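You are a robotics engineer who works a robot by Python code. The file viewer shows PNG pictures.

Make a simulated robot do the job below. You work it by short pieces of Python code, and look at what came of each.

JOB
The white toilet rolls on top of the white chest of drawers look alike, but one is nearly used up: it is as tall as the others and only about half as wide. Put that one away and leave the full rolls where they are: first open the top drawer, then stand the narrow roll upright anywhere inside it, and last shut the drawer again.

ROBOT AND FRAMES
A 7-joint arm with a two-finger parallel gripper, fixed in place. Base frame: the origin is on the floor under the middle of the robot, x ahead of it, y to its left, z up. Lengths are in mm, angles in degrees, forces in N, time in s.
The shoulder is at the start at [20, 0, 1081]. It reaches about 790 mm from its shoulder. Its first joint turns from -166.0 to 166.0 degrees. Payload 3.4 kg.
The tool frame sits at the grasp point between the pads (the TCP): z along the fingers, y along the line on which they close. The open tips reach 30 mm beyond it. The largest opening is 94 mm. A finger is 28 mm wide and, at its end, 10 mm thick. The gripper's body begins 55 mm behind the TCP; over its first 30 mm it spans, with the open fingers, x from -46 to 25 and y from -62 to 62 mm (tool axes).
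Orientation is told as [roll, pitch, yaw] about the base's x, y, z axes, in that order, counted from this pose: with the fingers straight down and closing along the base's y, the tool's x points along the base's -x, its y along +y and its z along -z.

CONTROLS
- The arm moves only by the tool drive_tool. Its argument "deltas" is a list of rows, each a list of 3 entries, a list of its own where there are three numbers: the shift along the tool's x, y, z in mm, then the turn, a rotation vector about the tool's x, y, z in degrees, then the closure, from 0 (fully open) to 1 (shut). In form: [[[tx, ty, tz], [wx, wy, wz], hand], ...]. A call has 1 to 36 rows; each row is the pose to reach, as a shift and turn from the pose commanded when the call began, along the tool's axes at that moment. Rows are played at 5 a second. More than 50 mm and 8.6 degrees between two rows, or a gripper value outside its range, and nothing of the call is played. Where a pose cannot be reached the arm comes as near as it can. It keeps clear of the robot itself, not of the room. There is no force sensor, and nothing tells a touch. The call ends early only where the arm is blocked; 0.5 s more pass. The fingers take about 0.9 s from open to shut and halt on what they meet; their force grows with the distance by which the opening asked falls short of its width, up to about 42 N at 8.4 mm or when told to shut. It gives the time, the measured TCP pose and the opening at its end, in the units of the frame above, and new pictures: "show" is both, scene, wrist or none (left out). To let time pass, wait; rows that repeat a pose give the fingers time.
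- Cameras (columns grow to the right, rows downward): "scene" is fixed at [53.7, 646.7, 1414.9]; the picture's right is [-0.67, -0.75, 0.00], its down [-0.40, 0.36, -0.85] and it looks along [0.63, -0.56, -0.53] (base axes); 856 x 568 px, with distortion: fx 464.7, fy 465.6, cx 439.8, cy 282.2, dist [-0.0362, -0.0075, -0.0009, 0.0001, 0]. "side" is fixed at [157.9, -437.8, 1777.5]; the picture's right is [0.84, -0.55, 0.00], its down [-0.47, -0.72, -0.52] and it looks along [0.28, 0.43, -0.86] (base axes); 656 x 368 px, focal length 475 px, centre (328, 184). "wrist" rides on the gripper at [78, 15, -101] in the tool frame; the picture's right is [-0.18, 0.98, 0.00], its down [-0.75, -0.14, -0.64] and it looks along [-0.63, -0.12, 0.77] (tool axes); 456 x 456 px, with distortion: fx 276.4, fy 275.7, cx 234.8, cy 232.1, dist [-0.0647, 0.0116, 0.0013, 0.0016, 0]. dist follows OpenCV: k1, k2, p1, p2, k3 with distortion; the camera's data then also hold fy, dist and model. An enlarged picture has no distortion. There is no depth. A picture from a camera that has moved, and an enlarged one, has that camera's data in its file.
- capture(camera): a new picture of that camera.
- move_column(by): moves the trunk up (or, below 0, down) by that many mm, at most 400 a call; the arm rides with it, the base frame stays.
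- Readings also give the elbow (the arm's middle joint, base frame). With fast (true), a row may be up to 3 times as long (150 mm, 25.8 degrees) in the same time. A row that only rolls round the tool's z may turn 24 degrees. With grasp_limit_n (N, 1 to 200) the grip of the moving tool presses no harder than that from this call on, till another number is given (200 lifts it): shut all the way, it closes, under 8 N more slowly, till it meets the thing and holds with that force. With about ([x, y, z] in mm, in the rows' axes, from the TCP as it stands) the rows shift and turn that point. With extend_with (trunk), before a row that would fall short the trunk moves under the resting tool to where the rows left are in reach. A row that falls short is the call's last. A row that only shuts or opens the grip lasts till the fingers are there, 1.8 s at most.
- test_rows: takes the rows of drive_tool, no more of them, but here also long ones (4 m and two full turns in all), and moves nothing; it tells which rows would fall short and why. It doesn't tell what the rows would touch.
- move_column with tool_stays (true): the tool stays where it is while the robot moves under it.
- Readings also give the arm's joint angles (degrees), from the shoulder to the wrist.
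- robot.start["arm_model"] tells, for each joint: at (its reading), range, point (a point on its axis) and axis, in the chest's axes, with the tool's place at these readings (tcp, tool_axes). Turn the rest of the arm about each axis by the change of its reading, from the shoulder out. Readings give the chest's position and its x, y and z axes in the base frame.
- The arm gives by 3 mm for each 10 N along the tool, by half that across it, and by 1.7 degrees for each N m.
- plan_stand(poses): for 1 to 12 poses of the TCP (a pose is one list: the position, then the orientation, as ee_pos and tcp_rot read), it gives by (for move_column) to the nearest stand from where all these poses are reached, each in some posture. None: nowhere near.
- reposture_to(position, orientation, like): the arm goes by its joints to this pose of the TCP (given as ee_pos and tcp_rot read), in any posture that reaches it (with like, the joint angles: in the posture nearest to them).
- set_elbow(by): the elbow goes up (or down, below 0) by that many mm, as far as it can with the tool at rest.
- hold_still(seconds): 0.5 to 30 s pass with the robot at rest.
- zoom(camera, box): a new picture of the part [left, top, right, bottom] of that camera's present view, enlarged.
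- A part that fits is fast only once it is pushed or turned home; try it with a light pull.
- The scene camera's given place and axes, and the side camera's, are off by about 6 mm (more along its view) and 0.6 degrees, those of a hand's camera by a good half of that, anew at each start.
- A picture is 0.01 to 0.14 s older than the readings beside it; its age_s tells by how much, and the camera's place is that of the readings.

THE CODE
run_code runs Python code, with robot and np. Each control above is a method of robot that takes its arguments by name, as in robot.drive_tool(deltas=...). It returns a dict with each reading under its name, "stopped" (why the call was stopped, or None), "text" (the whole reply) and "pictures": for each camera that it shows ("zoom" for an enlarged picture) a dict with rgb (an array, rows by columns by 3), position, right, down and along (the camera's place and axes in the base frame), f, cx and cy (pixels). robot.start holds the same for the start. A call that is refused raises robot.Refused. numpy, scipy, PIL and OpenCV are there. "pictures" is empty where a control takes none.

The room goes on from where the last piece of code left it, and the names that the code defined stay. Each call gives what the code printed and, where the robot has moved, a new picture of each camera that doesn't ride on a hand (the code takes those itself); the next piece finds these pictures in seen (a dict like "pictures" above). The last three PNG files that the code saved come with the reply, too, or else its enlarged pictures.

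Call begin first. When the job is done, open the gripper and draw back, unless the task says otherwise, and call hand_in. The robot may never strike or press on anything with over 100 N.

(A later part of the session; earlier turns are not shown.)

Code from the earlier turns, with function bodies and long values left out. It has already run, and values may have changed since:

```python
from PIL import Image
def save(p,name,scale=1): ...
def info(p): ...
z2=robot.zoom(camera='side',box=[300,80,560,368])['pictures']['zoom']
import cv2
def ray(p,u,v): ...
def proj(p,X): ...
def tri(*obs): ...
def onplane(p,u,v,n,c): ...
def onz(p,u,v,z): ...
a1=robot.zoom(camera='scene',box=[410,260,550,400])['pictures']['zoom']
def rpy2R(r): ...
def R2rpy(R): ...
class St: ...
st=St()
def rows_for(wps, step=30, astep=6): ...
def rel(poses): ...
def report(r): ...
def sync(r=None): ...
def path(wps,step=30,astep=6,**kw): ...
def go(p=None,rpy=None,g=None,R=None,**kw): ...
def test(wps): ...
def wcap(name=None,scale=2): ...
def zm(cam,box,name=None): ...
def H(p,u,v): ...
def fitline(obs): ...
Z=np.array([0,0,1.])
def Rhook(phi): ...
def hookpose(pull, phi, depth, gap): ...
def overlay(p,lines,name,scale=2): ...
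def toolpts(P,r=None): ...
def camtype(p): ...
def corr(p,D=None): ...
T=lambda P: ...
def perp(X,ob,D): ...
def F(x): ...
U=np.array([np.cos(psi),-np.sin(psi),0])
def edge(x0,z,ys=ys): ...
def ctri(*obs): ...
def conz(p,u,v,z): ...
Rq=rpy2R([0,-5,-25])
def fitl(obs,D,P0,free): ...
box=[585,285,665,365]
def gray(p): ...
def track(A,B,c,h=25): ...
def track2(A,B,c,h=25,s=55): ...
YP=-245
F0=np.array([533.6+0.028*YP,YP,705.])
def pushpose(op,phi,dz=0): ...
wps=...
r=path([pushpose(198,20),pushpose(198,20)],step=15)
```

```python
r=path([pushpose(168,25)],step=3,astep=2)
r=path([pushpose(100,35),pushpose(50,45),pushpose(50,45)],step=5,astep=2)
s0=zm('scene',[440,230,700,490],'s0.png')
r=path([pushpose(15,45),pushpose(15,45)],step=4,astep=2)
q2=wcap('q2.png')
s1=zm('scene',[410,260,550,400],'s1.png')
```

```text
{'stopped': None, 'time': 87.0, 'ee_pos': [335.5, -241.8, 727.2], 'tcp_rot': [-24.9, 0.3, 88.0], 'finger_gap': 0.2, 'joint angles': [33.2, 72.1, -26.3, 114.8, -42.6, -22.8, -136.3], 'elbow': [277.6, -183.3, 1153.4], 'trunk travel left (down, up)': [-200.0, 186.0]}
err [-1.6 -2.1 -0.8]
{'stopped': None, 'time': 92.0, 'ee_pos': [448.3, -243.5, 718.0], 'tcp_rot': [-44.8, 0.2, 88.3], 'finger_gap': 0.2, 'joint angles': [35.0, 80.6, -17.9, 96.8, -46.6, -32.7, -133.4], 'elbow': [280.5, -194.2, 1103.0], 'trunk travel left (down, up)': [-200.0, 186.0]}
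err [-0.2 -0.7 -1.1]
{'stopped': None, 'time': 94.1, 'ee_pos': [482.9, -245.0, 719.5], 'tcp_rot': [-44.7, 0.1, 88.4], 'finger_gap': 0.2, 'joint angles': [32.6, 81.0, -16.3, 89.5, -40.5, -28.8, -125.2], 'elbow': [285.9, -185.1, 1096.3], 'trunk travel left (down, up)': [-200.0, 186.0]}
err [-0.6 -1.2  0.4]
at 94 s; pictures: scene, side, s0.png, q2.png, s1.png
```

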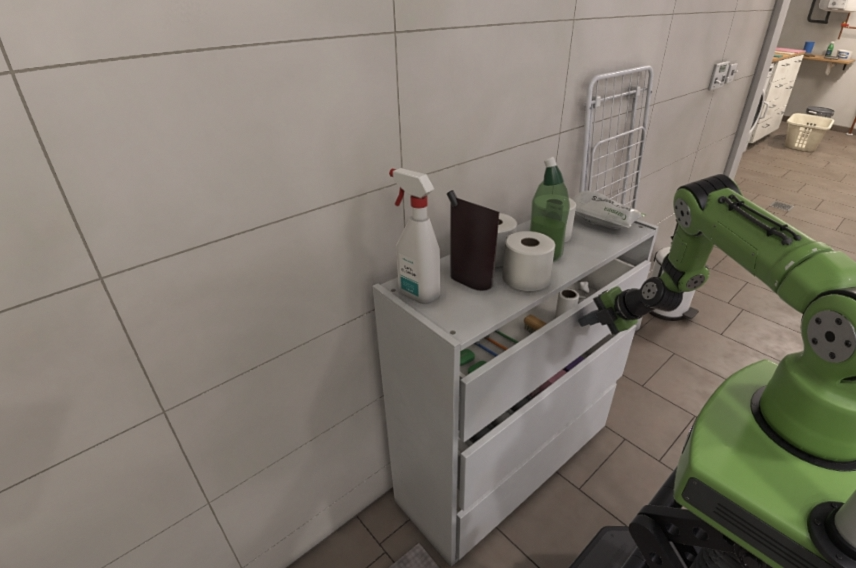

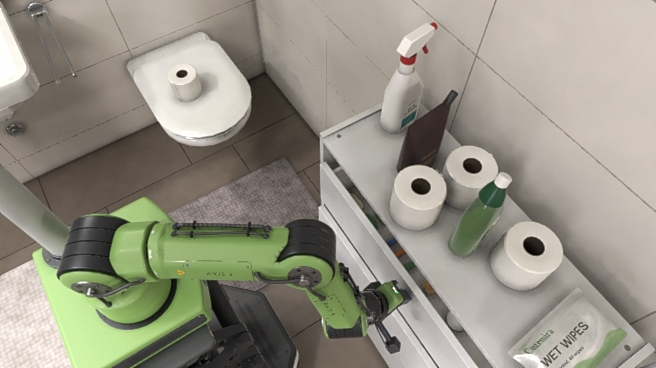

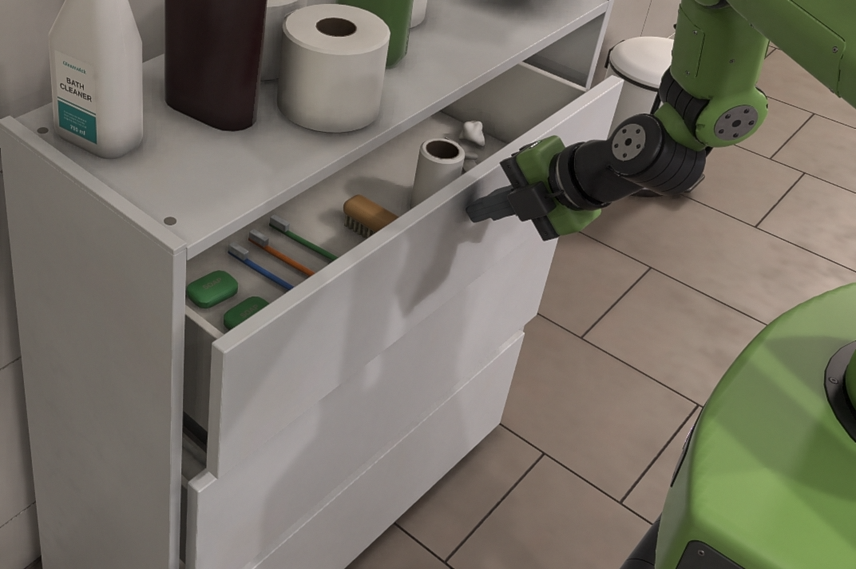

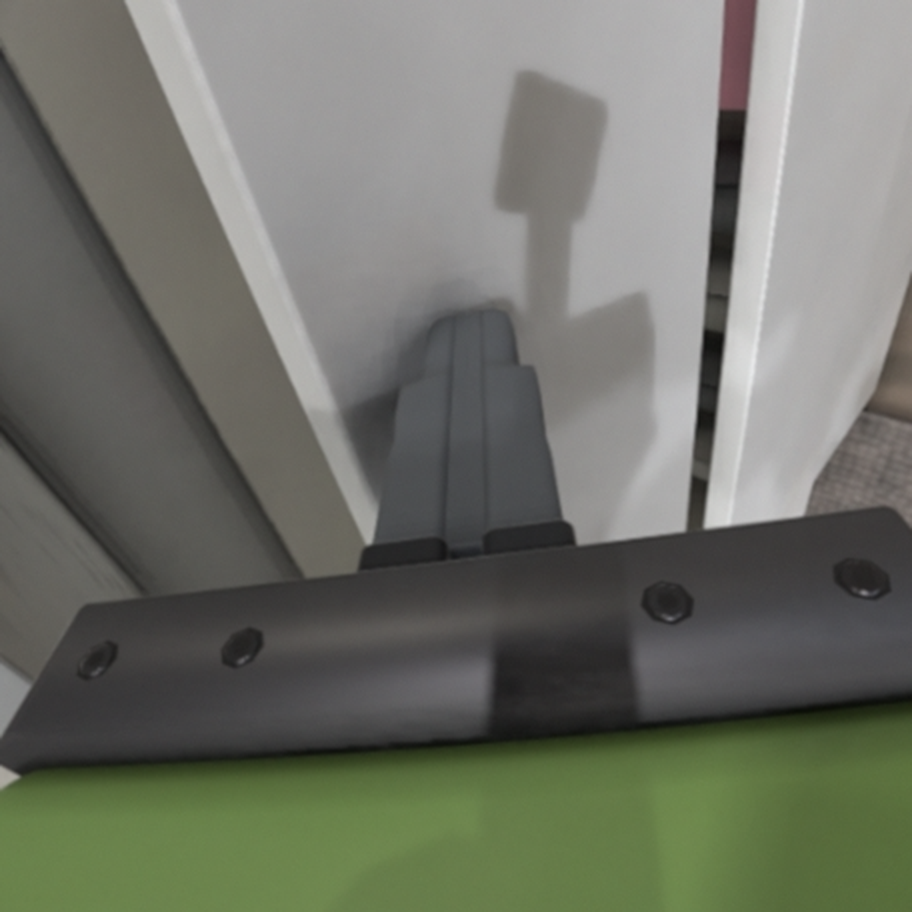

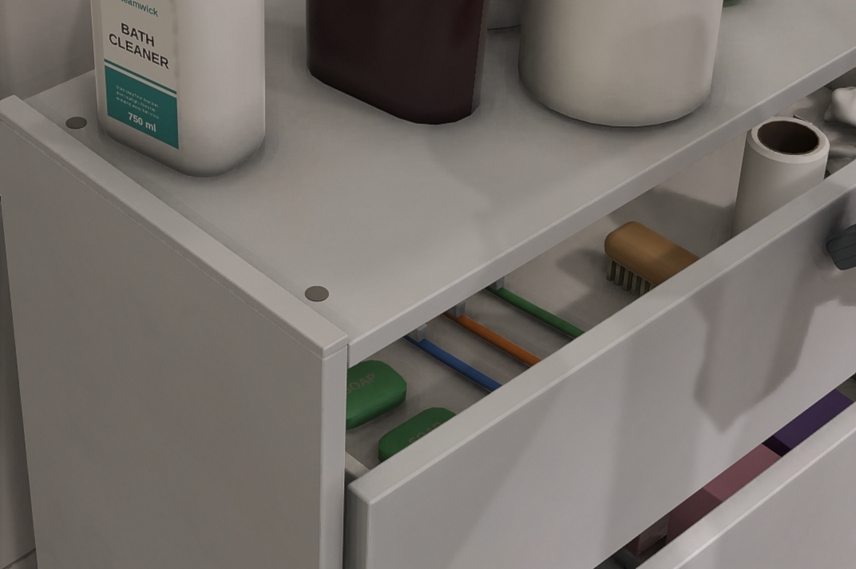

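```python
A1=gray(a1)
def opening(p):
    B=gray(p)
    # locate the front panel's top-left corner by the bright bevel: compare on plane z=735
    out=[]
    for G in (A1,B):
        vs=[]
        for u in range(380,470,6):
            col=cv2.GaussianBlur(G,(0,0),1.2)[:,u]; v0=int(487-(u-351)*0.655)
            seg=col[v0-12:v0+45]; d=np.diff(seg); vs.append(v0-12+d.argmin()+(u-351)*0.655)
        out.append(np.median(vs))
    X0=conz(a1,420,out[0]-69*0.655,735); X1=conz(a1,420,out[1]-69*0.655,735)
    return round(float((X0-X1)@U),1)
print('now',opening(s1))
last=opening(s1)
for op in (8,4,1.5,-0.5,-2.5,-4.5):
    r=path([pushpose(op,45)]*3,step=3)
    s1=zm('scene',[410,260,550,400]); o=opening(s1); print(op,'opening',o)
    if r['stopped'] or (o<1.0 and abs(o-last)<0.6): break
    last=o
save(s1,'s1.png')
```

```text
now 13.7
{'stopped': None, 'time': 95.2, 'ee_pos': [488.2, -245.2, 719.4], 'tcp_rot': [-44.7, 0.1, 88.4], 'finger_gap': 0.2, 'joint angles': [32.2, 81.2, -16.0, 88.2, -39.7, -28.2, -124.0], 'elbow': [292.1, -179.1, 1096.8], 'trunk travel left (down, up)': [-200.0, 186.0]}
err [-2.3 -1.2  0.3]
8 opening 7.8
{'stopped': None, 'time': 96.1, 'ee_pos': [494.1, -245.7, 719.6], 'tcp_rot': [-44.7, 0.3, 88.3], 'finger_gap': 0.2, 'joint angles': [31.8, 81.2, -15.8, 87.3, -38.7, -27.6, -123.0], 'elbow': [290.4, -177.2, 1099.4], 'trunk travel left (down, up)': [-200.0, 186.0]}
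err [-0.4 -1.6  0.5]
4 opening 3.2
{'stopped': None, 'time': 96.8, 'ee_pos': [494.9, -245.0, 718.5], 'tcp_rot': [-44.7, 0.2, 88.4], 'finger_gap': 0.2, 'joint angles': [31.7, 81.3, -15.7, 86.9, -38.4, -27.3, -122.6], 'elbow': [290.4, -177.2, 1099.4], 'trunk travel left (down, up)': [-200.0, 186.0]}
err [-2.1 -0.8 -0.6]
1.5 opening 1.1
{'stopped': None, 'time': 97.5, 'ee_pos': [497.2, -245.2, 717.6], 'tcp_rot': [-44.8, 0.1, 88.4], 'finger_gap': 0.2, 'joint angles': [31.7, 81.4, -15.7, 86.3, -38.3, -27.0, -122.3], 'elbow': [288.9, -176.3, 1092.9], 'trunk travel left (down, up)': [-200.0, 186.0]}
err [-1.8 -1.  -1.5]
-0.5 opening -0.1
{'stopped': None, 'time': 98.2, 'ee_pos': [497.3, -245.2, 717.7], 'tcp_rot': [-44.6, 0.2, 88.4], 'finger_gap': 0.2, 'joint angles': [31.6, 81.4, -15.7, 86.1, -38.1, -26.8, -122.0], 'elbow': [291.3, -175.0, 1098.8], 'trunk travel left (down, up)': [-200.0, 186.0]}
err [-3.7 -0.9 -1.4]
-2.5 opening -0.1
at 98 s; pictures: scene, side, s1.png
```

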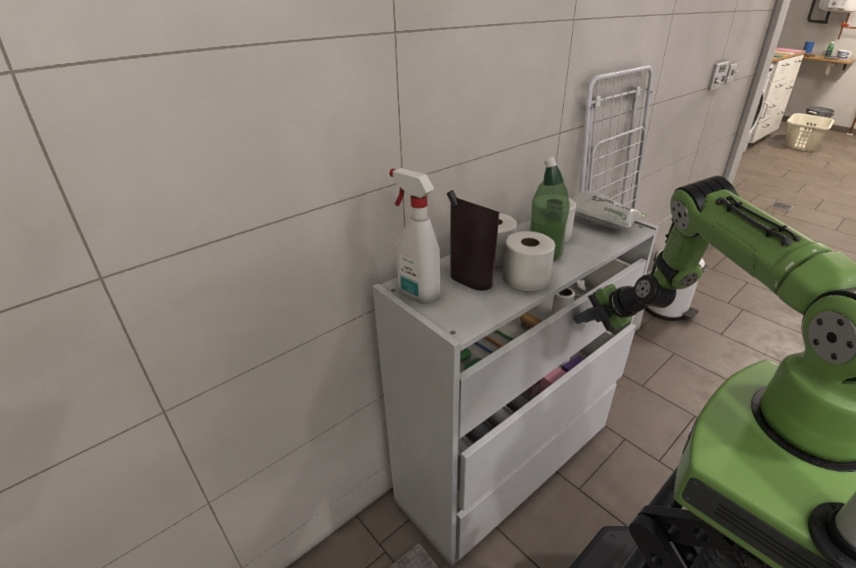

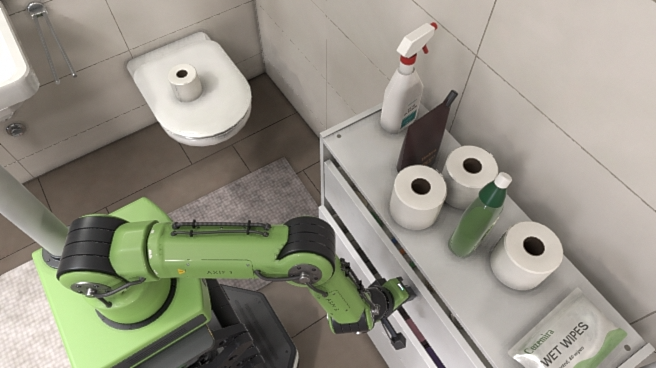

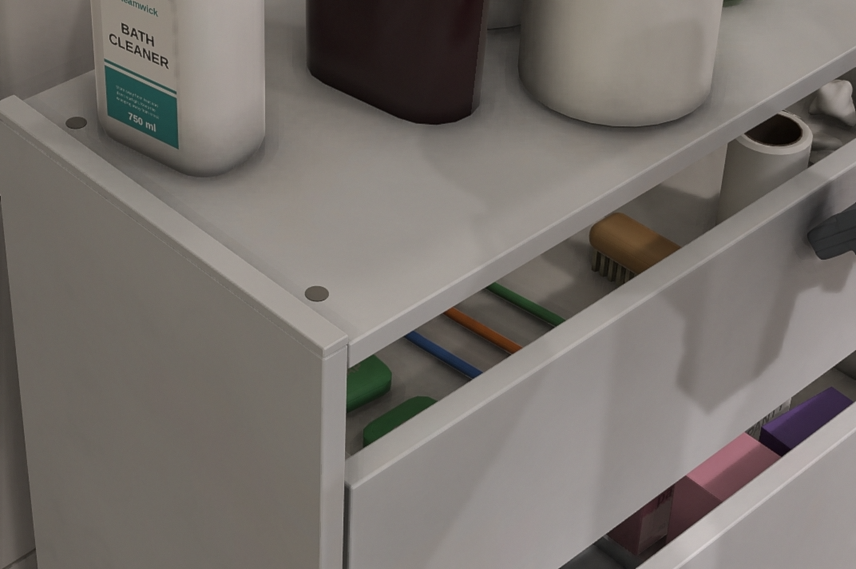

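```python
r=path([pushpose(30,45)],step=8)
p,R,g=pushpose(100,40,60)
r=path([(p,R,1.0)],step=20)
r=path([([390,-270,880],rpy2R([-20,0,55]),0),([390,-330,980],rpy2R([0,-10,0]),0),([390,-330,980],rpy2R([0,-10,0]),0)],step=25,astep=6,grasp_limit_n=200)
r=robot.hold_still(seconds=2); report(r); st.last=r
f1=wcap('f1.png')
s1=zm('scene',[410,260,550,400]); print('opening',opening(s1))
zf=zm('scene',[360,150,680,470],'zf.png')
zs=zm('side',[300,80,560,368])
a=np.asarray(z2['rgb']).astype(np.uint8); b=np.asarray(zs['rgb']).astype(np.uint8)
Image.fromarray(np.vstack([a,b])).save('cmp.png')
```

```text
{'stopped': None, 'time': 99.7, 'ee_pos': [469.5, -244.5, 718.3], 'tcp_rot': [-44.9, 0.2, 88.5], 'finger_gap': 0.2, 'joint angles': [33.3, 80.7, -17.2, 92.6, -43.2, -30.7, -128.4], 'elbow': [281.2, -186.2, 1100.2], 'trunk travel left (down, up)': [-200.0, 186.0]}
err [ 1.  -1.1 -0.8]
{'stopped': None, 'time': 101.1, 'ee_pos': [400.3, -242.6, 780.9], 'tcp_rot': [-40.3, 0.0, 88.2], 'finger_gap': 0.2, 'joint angles': [35.8, 67.9, -22.7, 113.7, -51.1, -28.4, -140.7], 'elbow': [263.8, -192.3, 1170.6], 'trunk travel left (down, up)': [-200.0, 186.0]}
err [ 0.5 -1.2 -0.7]
{'stopped': None, 'time': 105.3, 'ee_pos': [389.1, -330.8, 979.0], 'tcp_rot': [-0.2, -10.2, -0.2], 'finger_gap': 94.0, 'joint angles': [38.4, 42.6, -18.1, 82.6, -29.1, 45.5, -28.2], 'elbow': [203.5, -159.9, 1299.3], 'trunk travel left (down, up)': [-200.0, 186.0]}
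err [-0.9 -0.8 -1. ]
{'stopped': None, 'time': 107.3, 'ee_pos': [389.1, -330.8, 978.9], 'tcp_rot': [-0.2, -10.2, -0.2], 'finger_gap': 94.0, 'joint angles': [38.4, 42.6, -18.1, 82.7, -29.1, 45.4, -28.2], 'elbow': [203.5, -159.9, 1299.3], 'trunk travel left (down, up)': [-200.0, 186.0]}
opening 0.0
at 107 s; pictures: scene, side, f1.png, zf.png, cmp.png
```

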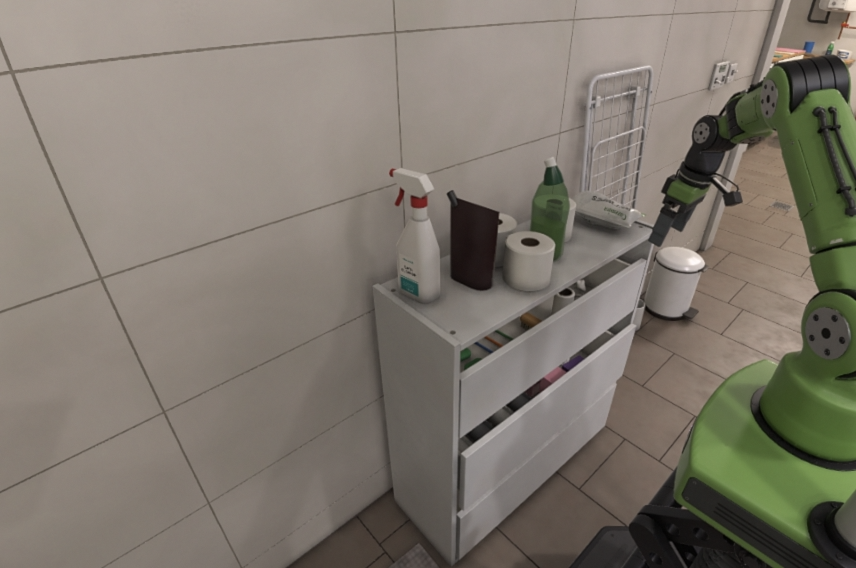

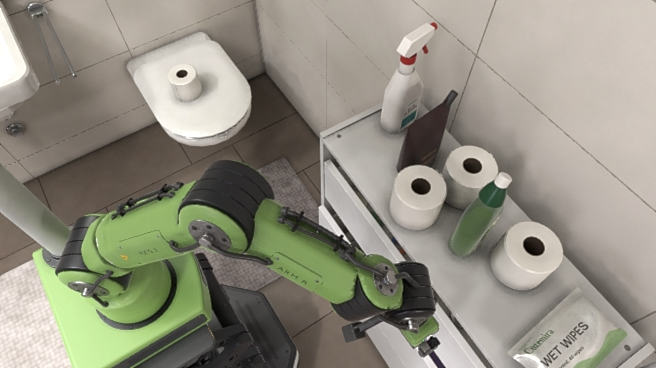

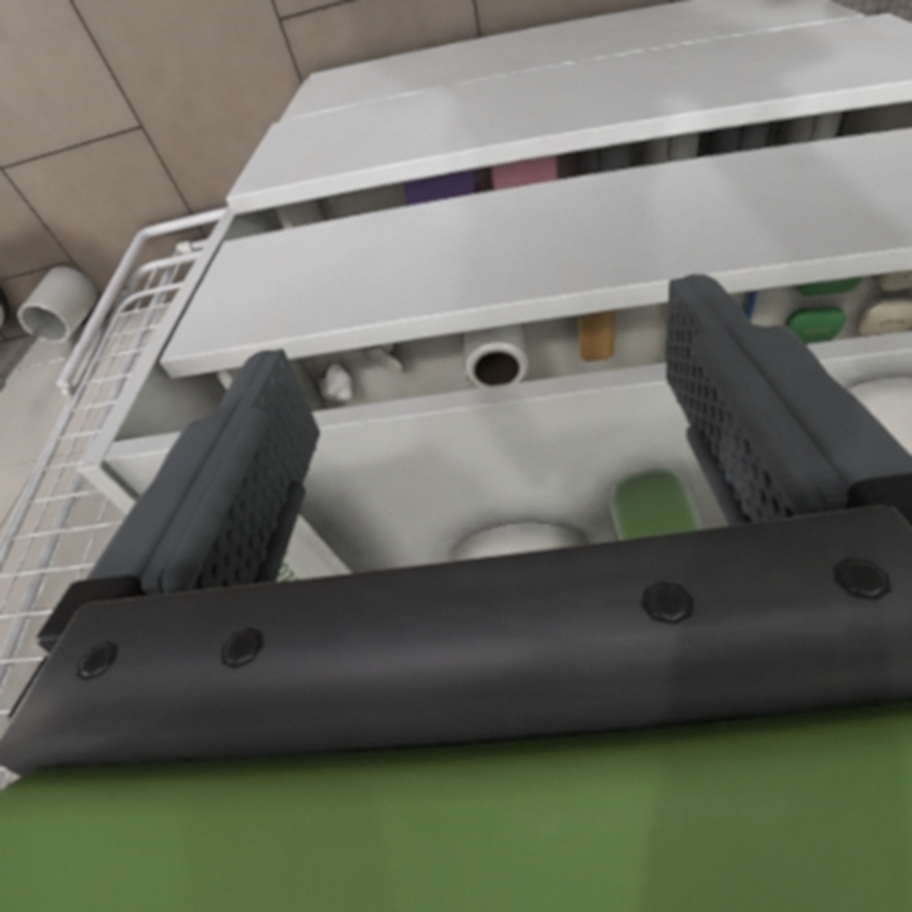

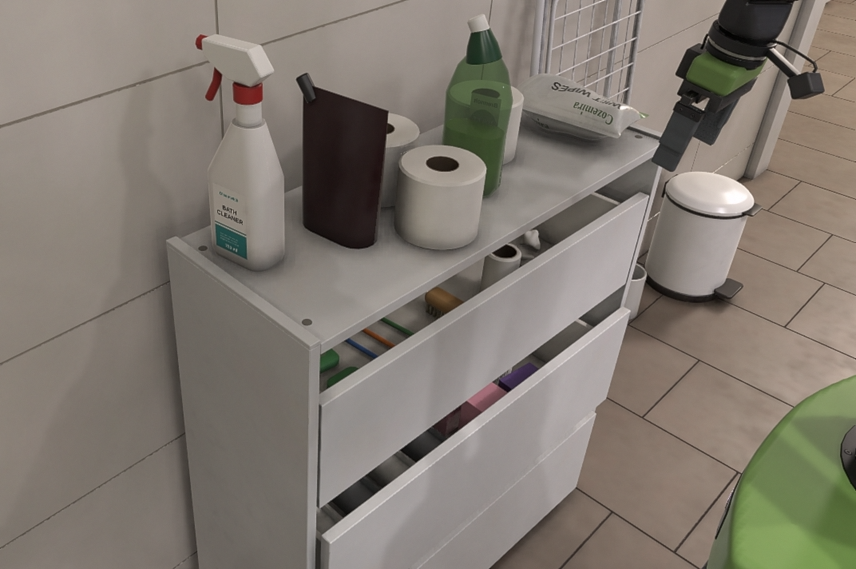

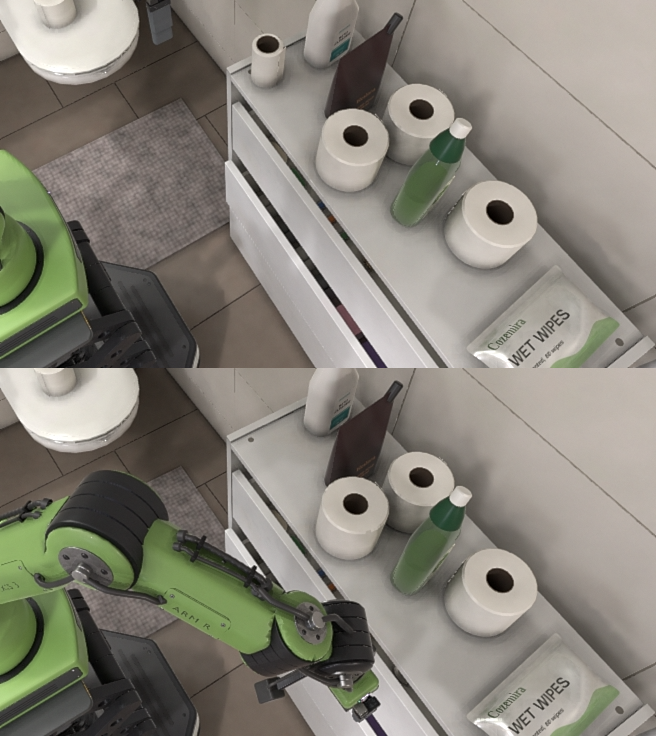

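Request:
hand_in()

```text
Handed in.
```

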